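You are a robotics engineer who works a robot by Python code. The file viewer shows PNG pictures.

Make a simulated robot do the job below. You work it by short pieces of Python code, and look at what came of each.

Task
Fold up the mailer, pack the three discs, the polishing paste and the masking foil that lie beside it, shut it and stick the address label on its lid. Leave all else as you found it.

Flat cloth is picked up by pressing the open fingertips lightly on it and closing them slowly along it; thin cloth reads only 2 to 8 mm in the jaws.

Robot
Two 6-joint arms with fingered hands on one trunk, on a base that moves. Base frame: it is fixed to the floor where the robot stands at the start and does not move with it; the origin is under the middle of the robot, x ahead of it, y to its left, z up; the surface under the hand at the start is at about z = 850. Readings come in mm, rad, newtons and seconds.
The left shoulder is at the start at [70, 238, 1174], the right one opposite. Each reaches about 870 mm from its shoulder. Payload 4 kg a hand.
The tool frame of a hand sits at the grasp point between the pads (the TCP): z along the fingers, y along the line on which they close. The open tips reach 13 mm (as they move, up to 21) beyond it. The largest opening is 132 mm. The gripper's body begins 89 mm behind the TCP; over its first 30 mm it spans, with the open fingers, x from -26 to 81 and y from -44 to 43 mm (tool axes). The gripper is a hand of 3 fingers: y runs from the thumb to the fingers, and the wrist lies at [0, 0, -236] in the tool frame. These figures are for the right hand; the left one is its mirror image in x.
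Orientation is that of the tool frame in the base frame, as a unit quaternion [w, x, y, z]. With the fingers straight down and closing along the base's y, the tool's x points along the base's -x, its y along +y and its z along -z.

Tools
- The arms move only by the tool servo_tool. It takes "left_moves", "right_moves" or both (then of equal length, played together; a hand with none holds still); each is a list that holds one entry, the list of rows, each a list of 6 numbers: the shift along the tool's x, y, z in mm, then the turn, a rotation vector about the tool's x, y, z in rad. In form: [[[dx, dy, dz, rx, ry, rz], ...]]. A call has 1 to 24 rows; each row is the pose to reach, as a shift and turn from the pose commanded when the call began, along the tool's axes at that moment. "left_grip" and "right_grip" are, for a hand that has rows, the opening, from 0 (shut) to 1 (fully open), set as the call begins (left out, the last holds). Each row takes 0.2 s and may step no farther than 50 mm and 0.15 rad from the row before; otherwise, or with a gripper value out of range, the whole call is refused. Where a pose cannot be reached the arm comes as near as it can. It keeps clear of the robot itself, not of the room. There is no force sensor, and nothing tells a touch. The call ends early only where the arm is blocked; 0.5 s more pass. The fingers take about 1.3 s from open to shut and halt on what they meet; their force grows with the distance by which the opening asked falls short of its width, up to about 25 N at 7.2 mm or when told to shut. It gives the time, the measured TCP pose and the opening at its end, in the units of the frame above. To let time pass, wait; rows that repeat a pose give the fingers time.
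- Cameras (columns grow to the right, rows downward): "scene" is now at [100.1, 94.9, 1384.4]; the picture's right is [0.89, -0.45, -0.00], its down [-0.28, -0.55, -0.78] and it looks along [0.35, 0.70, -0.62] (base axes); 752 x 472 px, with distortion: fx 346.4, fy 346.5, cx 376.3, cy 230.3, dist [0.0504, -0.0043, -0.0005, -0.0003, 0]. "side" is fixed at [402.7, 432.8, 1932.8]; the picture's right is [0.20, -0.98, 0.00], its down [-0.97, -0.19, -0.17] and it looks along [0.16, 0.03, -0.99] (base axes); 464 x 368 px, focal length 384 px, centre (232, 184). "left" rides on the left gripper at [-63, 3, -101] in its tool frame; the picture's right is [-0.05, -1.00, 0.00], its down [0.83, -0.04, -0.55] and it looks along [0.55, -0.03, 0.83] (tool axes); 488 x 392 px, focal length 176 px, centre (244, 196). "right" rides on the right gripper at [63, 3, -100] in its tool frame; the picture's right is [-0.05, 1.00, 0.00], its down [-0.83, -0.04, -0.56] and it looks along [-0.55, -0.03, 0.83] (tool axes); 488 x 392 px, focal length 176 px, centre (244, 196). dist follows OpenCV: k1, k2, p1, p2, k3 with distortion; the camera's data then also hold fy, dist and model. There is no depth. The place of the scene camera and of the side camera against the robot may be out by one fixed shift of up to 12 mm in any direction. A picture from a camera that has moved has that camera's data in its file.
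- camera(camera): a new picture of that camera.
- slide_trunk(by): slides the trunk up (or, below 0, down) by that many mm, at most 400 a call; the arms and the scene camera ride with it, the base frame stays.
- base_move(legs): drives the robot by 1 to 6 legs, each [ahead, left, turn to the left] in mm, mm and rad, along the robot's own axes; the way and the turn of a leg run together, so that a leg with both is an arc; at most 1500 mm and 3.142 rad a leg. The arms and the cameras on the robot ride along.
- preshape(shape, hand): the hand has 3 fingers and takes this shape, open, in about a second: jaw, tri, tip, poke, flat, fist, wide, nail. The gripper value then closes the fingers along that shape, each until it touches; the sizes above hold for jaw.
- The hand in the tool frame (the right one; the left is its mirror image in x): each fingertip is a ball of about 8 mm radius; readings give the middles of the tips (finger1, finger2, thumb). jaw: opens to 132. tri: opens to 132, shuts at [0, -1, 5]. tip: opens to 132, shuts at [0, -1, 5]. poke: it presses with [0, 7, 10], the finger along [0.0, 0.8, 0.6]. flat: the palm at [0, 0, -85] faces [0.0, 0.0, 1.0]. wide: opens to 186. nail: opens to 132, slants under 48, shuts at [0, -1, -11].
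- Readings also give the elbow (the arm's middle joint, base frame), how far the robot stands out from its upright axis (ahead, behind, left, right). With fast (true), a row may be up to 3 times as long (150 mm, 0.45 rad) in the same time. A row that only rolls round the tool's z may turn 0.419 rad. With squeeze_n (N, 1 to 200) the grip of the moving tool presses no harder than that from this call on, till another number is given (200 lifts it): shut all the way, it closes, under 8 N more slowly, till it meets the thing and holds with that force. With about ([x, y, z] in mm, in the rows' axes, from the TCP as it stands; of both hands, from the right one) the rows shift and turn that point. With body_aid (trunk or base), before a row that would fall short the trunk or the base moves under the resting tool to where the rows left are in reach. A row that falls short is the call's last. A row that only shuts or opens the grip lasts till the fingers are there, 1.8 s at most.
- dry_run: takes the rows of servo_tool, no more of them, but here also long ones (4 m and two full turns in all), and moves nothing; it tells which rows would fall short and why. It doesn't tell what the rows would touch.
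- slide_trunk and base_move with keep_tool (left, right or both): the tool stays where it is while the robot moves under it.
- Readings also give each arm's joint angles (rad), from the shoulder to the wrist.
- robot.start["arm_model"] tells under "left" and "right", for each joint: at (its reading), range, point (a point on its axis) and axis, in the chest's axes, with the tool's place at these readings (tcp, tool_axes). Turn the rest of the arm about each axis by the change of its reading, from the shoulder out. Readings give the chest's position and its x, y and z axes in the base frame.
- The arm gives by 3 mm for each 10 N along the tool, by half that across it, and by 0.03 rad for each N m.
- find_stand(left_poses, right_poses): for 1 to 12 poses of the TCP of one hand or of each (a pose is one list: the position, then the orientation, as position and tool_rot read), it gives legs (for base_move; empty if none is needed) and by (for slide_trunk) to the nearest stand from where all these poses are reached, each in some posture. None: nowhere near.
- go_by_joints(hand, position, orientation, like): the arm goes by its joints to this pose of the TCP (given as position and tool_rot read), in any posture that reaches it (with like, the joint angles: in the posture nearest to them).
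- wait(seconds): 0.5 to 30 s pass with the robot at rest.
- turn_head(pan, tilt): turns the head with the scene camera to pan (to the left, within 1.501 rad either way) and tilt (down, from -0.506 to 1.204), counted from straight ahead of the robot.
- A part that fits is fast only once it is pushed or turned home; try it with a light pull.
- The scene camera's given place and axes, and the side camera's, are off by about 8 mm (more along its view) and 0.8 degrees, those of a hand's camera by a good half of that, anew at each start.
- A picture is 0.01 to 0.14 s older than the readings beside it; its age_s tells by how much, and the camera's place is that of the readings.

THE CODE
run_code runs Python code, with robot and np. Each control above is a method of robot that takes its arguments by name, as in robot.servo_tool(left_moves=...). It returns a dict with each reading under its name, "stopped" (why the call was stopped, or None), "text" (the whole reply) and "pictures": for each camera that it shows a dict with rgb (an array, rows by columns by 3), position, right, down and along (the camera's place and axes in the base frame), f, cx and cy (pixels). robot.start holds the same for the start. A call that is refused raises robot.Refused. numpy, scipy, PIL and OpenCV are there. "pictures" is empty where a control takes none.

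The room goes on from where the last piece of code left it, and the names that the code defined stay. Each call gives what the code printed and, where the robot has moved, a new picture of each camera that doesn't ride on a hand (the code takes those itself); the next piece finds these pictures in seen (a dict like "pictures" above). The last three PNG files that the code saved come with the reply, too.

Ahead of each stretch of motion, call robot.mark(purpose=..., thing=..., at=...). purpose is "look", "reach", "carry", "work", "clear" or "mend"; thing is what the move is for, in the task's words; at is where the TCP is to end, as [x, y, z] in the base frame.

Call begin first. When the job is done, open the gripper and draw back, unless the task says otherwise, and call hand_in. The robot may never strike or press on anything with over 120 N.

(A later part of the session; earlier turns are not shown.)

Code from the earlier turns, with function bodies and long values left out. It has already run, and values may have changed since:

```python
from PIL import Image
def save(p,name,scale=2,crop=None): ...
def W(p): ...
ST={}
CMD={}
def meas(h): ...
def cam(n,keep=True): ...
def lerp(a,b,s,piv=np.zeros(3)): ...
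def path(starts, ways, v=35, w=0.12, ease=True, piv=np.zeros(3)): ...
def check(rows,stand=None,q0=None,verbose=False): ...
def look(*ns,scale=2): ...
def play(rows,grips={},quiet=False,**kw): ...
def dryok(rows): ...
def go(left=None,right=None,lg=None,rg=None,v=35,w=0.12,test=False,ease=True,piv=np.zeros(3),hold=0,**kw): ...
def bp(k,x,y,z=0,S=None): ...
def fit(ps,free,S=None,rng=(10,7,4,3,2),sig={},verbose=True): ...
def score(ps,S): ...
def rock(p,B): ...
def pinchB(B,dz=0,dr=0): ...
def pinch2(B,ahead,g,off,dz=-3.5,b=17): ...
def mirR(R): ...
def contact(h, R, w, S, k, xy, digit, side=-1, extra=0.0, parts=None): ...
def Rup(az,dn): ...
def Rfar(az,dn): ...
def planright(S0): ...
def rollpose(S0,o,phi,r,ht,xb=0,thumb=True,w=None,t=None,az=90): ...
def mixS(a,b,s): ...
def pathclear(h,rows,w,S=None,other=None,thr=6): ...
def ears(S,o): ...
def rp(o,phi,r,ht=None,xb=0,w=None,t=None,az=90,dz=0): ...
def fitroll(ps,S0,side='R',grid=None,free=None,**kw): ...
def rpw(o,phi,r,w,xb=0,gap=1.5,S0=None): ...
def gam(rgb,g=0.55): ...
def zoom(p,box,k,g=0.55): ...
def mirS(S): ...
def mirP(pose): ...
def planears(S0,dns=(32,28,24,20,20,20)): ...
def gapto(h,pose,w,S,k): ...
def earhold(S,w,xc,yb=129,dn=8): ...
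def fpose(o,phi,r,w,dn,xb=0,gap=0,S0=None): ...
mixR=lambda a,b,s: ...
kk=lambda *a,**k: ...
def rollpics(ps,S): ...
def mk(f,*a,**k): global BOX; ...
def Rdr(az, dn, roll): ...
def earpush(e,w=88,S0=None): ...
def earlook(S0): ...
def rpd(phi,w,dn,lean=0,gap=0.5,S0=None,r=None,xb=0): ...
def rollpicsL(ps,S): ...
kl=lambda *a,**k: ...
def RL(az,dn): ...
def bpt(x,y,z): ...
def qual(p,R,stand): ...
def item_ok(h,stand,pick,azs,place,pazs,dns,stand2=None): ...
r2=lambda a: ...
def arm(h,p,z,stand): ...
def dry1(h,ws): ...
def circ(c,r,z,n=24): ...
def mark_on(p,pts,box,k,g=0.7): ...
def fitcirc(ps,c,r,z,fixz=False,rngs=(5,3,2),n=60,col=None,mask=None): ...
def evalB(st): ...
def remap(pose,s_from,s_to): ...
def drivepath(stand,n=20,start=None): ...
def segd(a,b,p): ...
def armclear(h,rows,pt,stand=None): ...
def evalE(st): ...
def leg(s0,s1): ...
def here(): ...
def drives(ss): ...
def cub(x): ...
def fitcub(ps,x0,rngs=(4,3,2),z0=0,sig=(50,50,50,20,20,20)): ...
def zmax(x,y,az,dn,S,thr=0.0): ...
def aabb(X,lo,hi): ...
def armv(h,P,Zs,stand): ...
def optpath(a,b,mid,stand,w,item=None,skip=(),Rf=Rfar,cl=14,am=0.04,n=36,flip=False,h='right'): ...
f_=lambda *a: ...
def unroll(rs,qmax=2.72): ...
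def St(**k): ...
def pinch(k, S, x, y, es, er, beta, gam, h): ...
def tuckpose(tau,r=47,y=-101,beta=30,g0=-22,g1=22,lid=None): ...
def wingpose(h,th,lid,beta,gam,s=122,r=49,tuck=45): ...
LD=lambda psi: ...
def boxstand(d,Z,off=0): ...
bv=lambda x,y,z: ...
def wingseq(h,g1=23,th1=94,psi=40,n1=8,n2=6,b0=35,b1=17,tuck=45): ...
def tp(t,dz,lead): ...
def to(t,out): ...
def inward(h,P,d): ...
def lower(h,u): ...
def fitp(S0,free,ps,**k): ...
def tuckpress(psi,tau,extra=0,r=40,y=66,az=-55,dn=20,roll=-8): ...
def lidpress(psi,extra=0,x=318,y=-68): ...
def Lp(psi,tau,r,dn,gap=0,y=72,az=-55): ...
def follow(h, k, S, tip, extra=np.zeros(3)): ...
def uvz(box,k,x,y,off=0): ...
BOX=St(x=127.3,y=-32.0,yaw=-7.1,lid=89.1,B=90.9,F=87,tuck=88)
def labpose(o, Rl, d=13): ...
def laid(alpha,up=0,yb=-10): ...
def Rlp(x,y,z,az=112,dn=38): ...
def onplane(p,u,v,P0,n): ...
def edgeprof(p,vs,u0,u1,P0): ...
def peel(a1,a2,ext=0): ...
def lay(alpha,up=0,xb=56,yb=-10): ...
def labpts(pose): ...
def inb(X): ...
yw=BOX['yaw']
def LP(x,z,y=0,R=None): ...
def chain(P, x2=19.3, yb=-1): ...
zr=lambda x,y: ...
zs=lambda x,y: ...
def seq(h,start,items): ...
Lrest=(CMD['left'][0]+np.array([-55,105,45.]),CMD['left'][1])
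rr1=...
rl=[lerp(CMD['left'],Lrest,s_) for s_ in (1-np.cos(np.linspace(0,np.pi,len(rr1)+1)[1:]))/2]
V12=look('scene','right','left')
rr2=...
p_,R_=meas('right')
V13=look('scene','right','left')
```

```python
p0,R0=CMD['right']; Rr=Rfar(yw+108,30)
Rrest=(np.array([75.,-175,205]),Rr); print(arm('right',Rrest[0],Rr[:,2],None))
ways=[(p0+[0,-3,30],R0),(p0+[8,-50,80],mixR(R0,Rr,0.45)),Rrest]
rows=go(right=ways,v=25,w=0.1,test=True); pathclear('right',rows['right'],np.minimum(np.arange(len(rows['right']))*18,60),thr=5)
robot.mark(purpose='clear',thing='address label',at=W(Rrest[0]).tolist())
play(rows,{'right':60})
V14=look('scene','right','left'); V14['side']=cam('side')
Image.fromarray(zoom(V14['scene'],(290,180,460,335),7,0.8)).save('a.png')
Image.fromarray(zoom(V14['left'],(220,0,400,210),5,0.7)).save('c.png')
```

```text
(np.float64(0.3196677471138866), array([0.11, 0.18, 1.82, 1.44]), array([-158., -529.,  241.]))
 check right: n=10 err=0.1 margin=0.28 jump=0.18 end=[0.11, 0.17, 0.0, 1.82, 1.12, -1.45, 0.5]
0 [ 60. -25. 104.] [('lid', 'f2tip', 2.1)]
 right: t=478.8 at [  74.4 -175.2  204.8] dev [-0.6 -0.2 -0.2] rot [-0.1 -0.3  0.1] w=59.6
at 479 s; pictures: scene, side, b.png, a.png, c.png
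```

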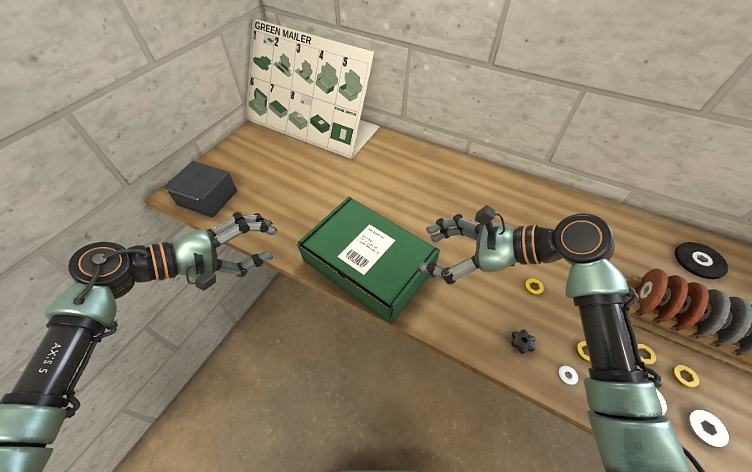

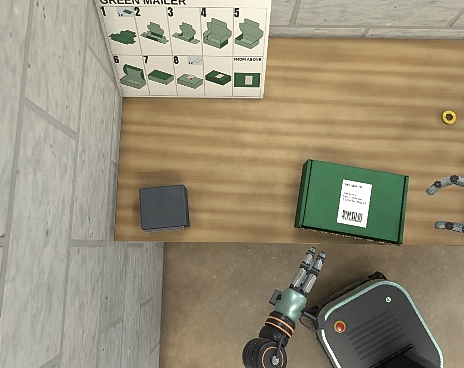

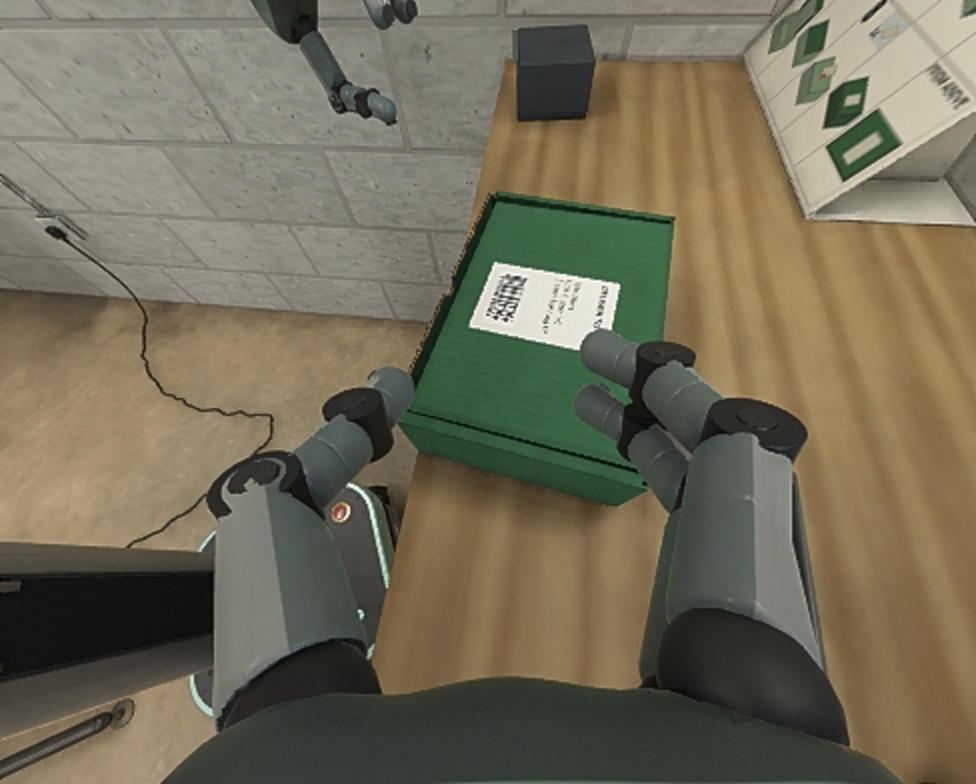

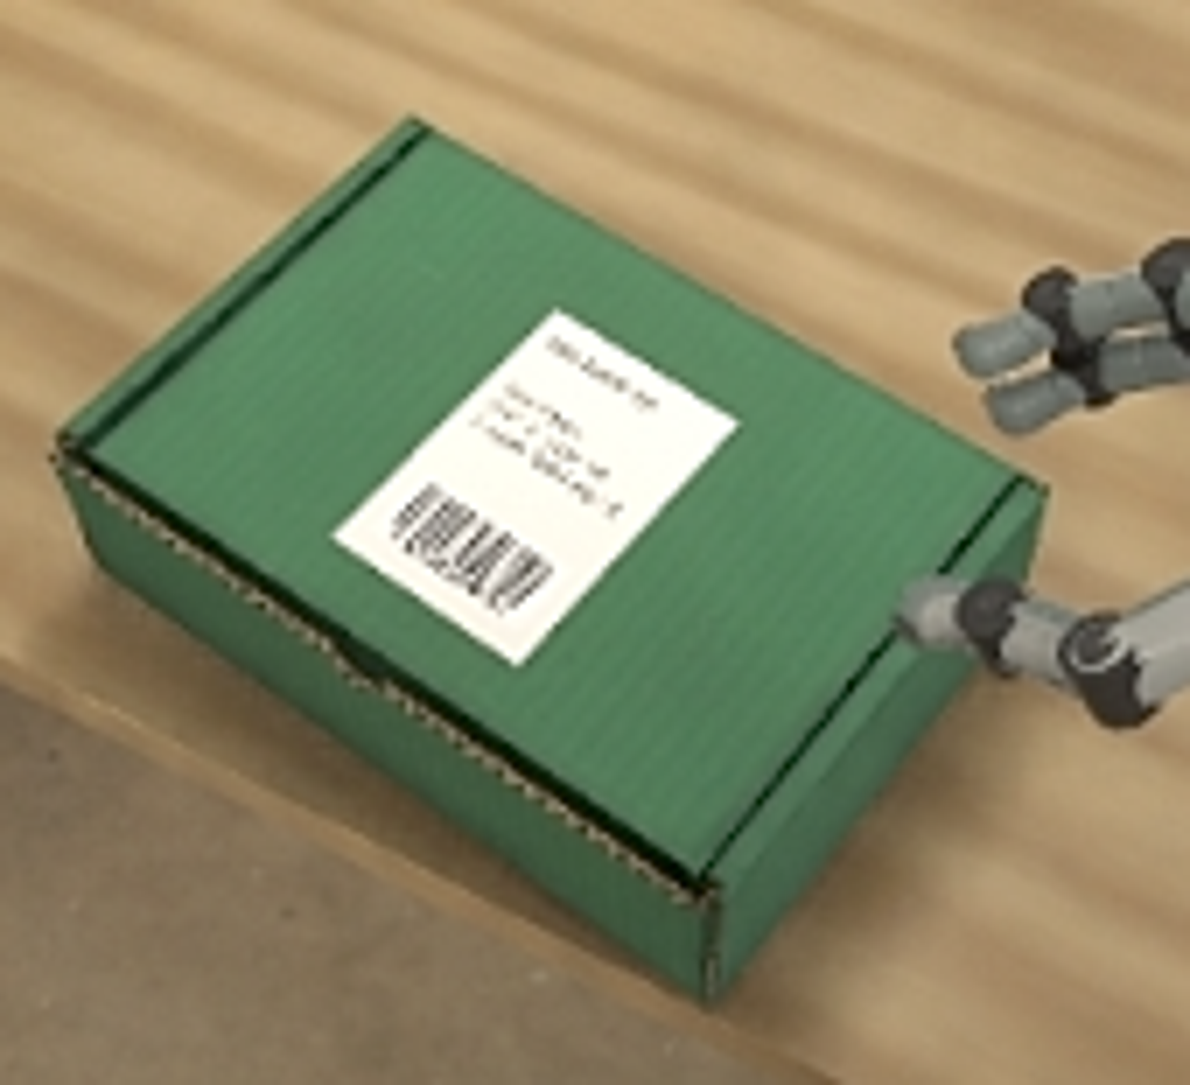

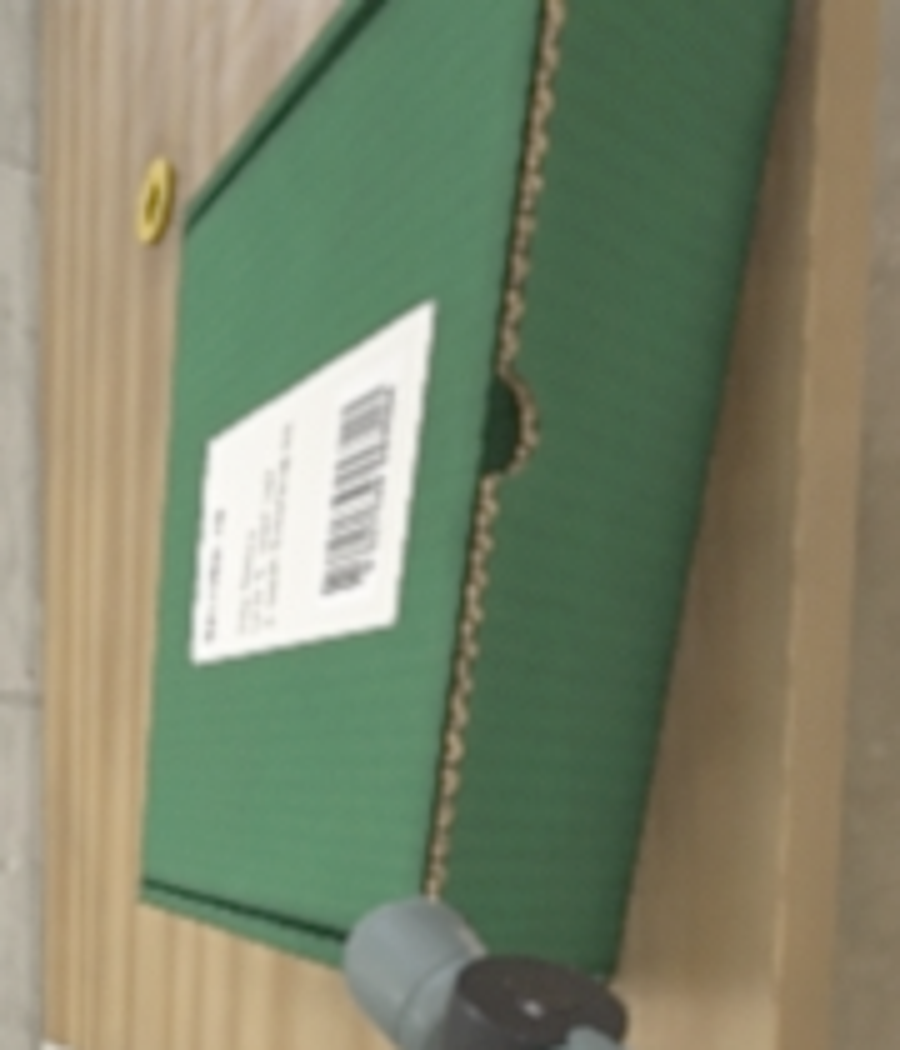

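```python
st=robot.start['pictures']
print(list(st))
fin=cam('side')
Image.fromarray(np.hstack([zoom(st['side'],(90,0,464,290),2,1.0),zoom(fin,(90,0,464,290),2,1.0)])).save('a.png')
save(st['scene'],'b.png',2); save(cam('scene'),'c.png',2)
B2=fit([V14[k] for k in V14],['x','y','yaw','lid','F'],BOX,rng=(4,3,2))
print([bp('base',x,y,0).round(0) for x in(-92,92) for y in(-133,133)])
```

```text
['scene', 'right', 'left', 'side']
{'x': 105.0, 'y': -27.7, 'yaw': -9.0, 'lid': 90.0, 'F': 88.5} med 0.04
[array([  -6., -145.,    2.]), array([ 36., 118.,   2.]), array([ 176., -174.,    2.]), array([217.,  89.,   2.])]
at 479 s; pictures: a.png, b.png, c.png
```

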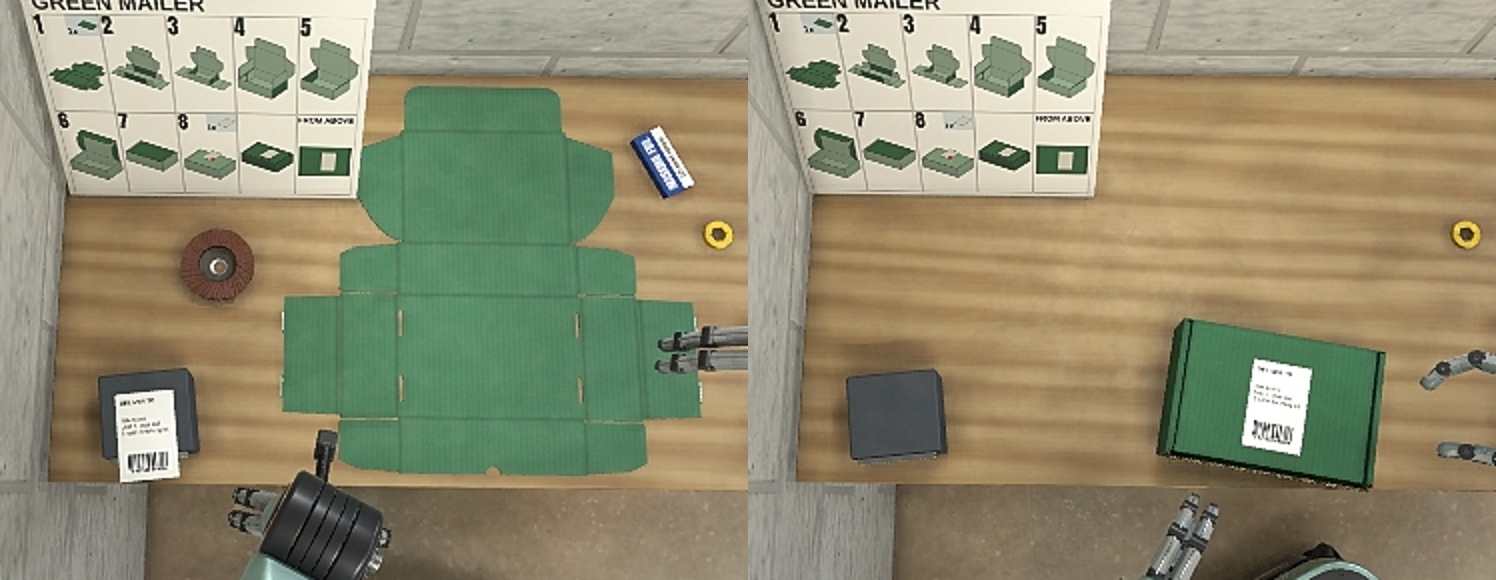

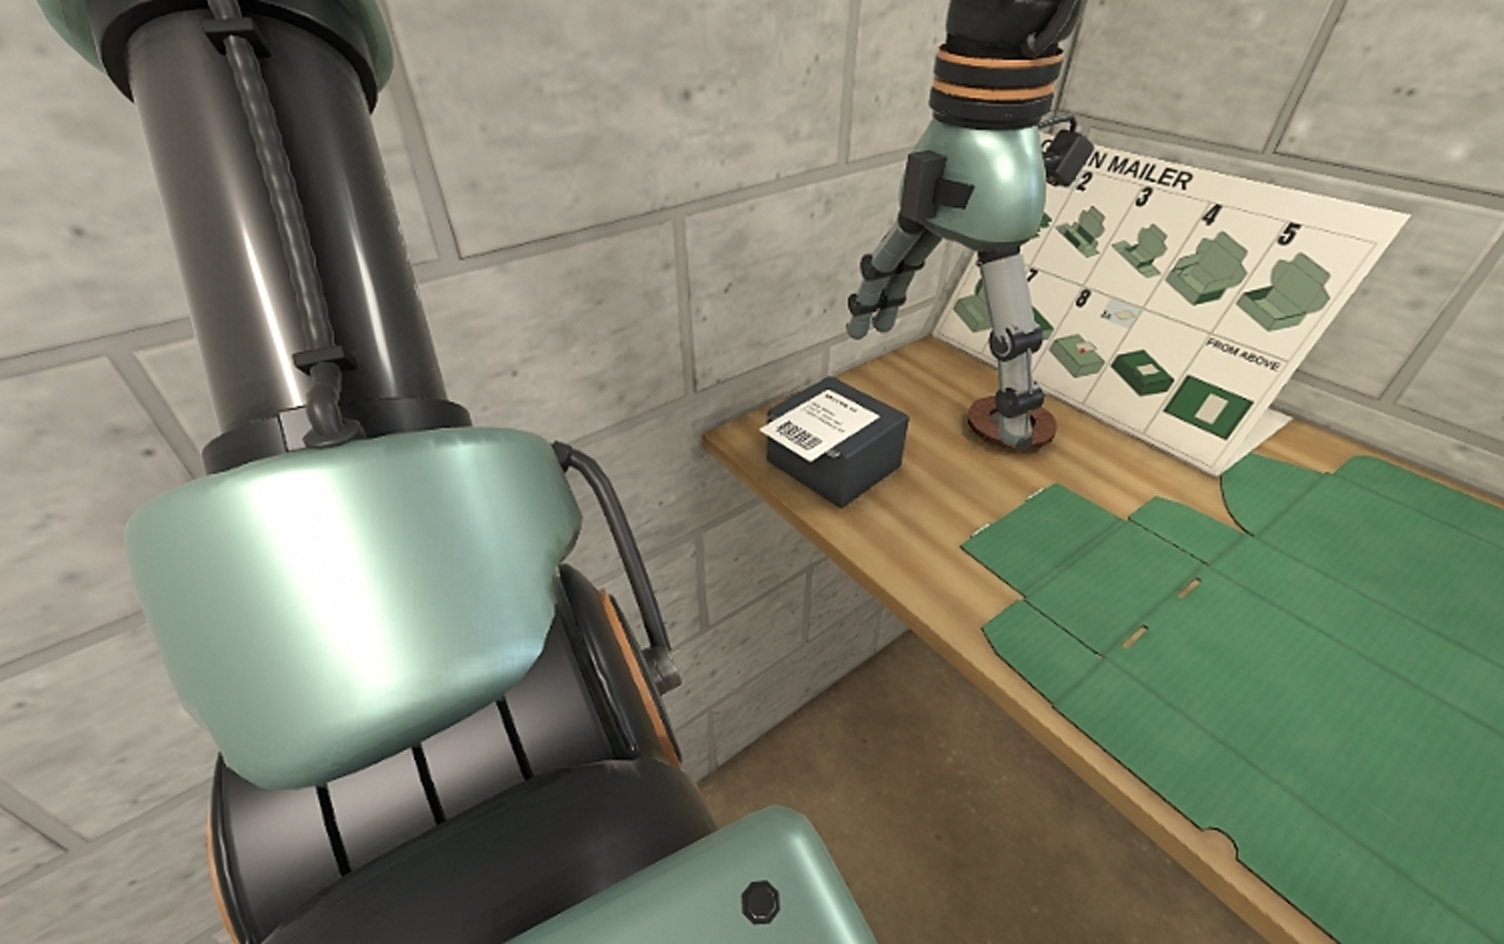

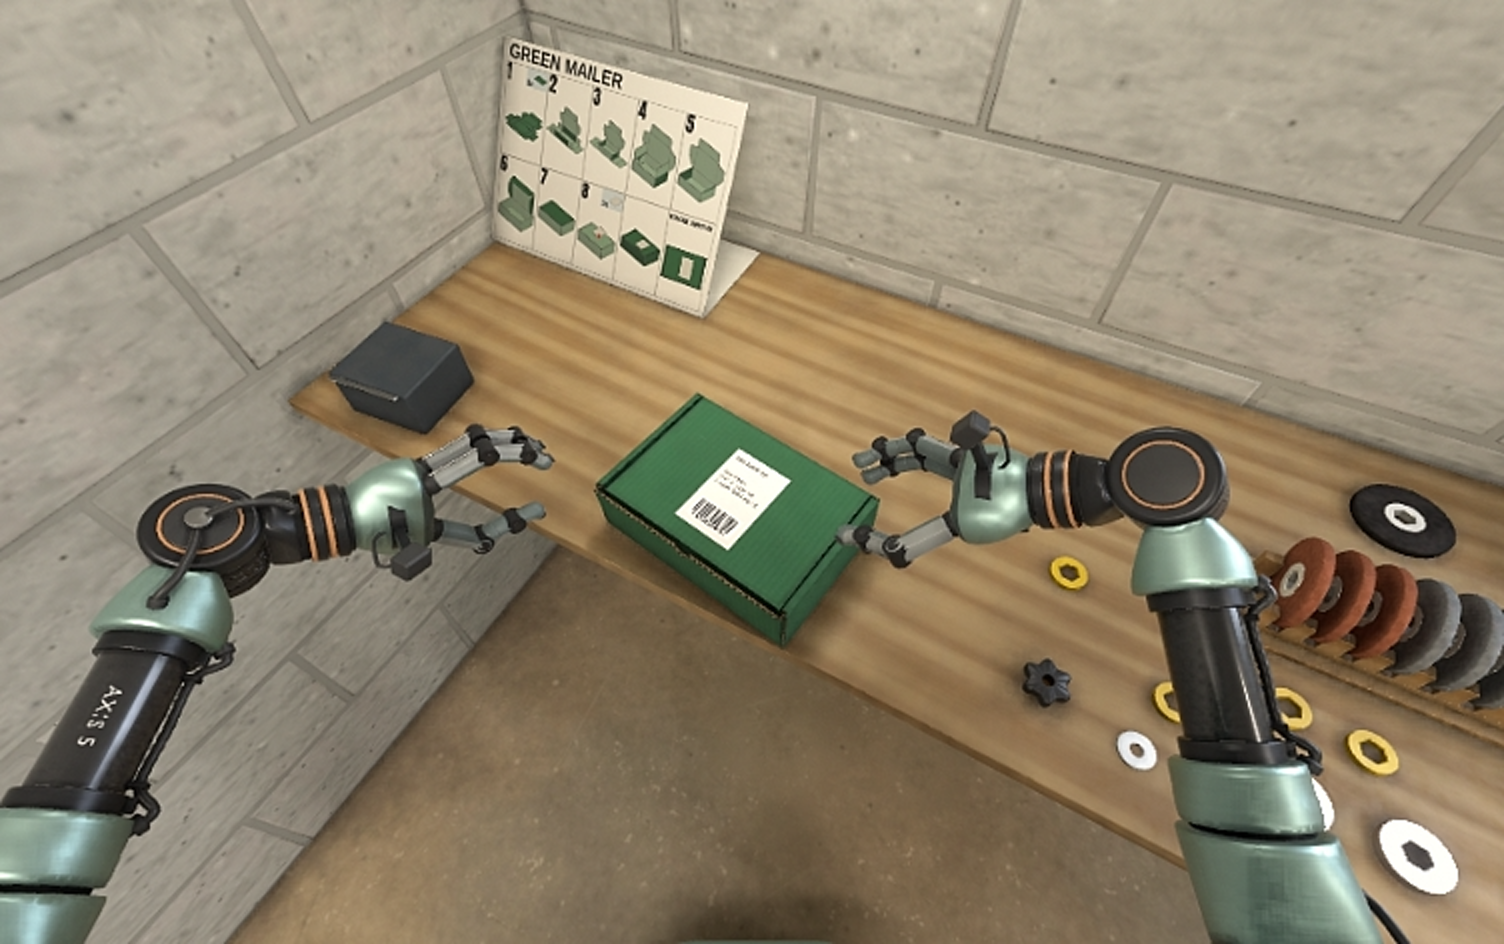

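Request:
hand_in()

```text
Handed in.
```

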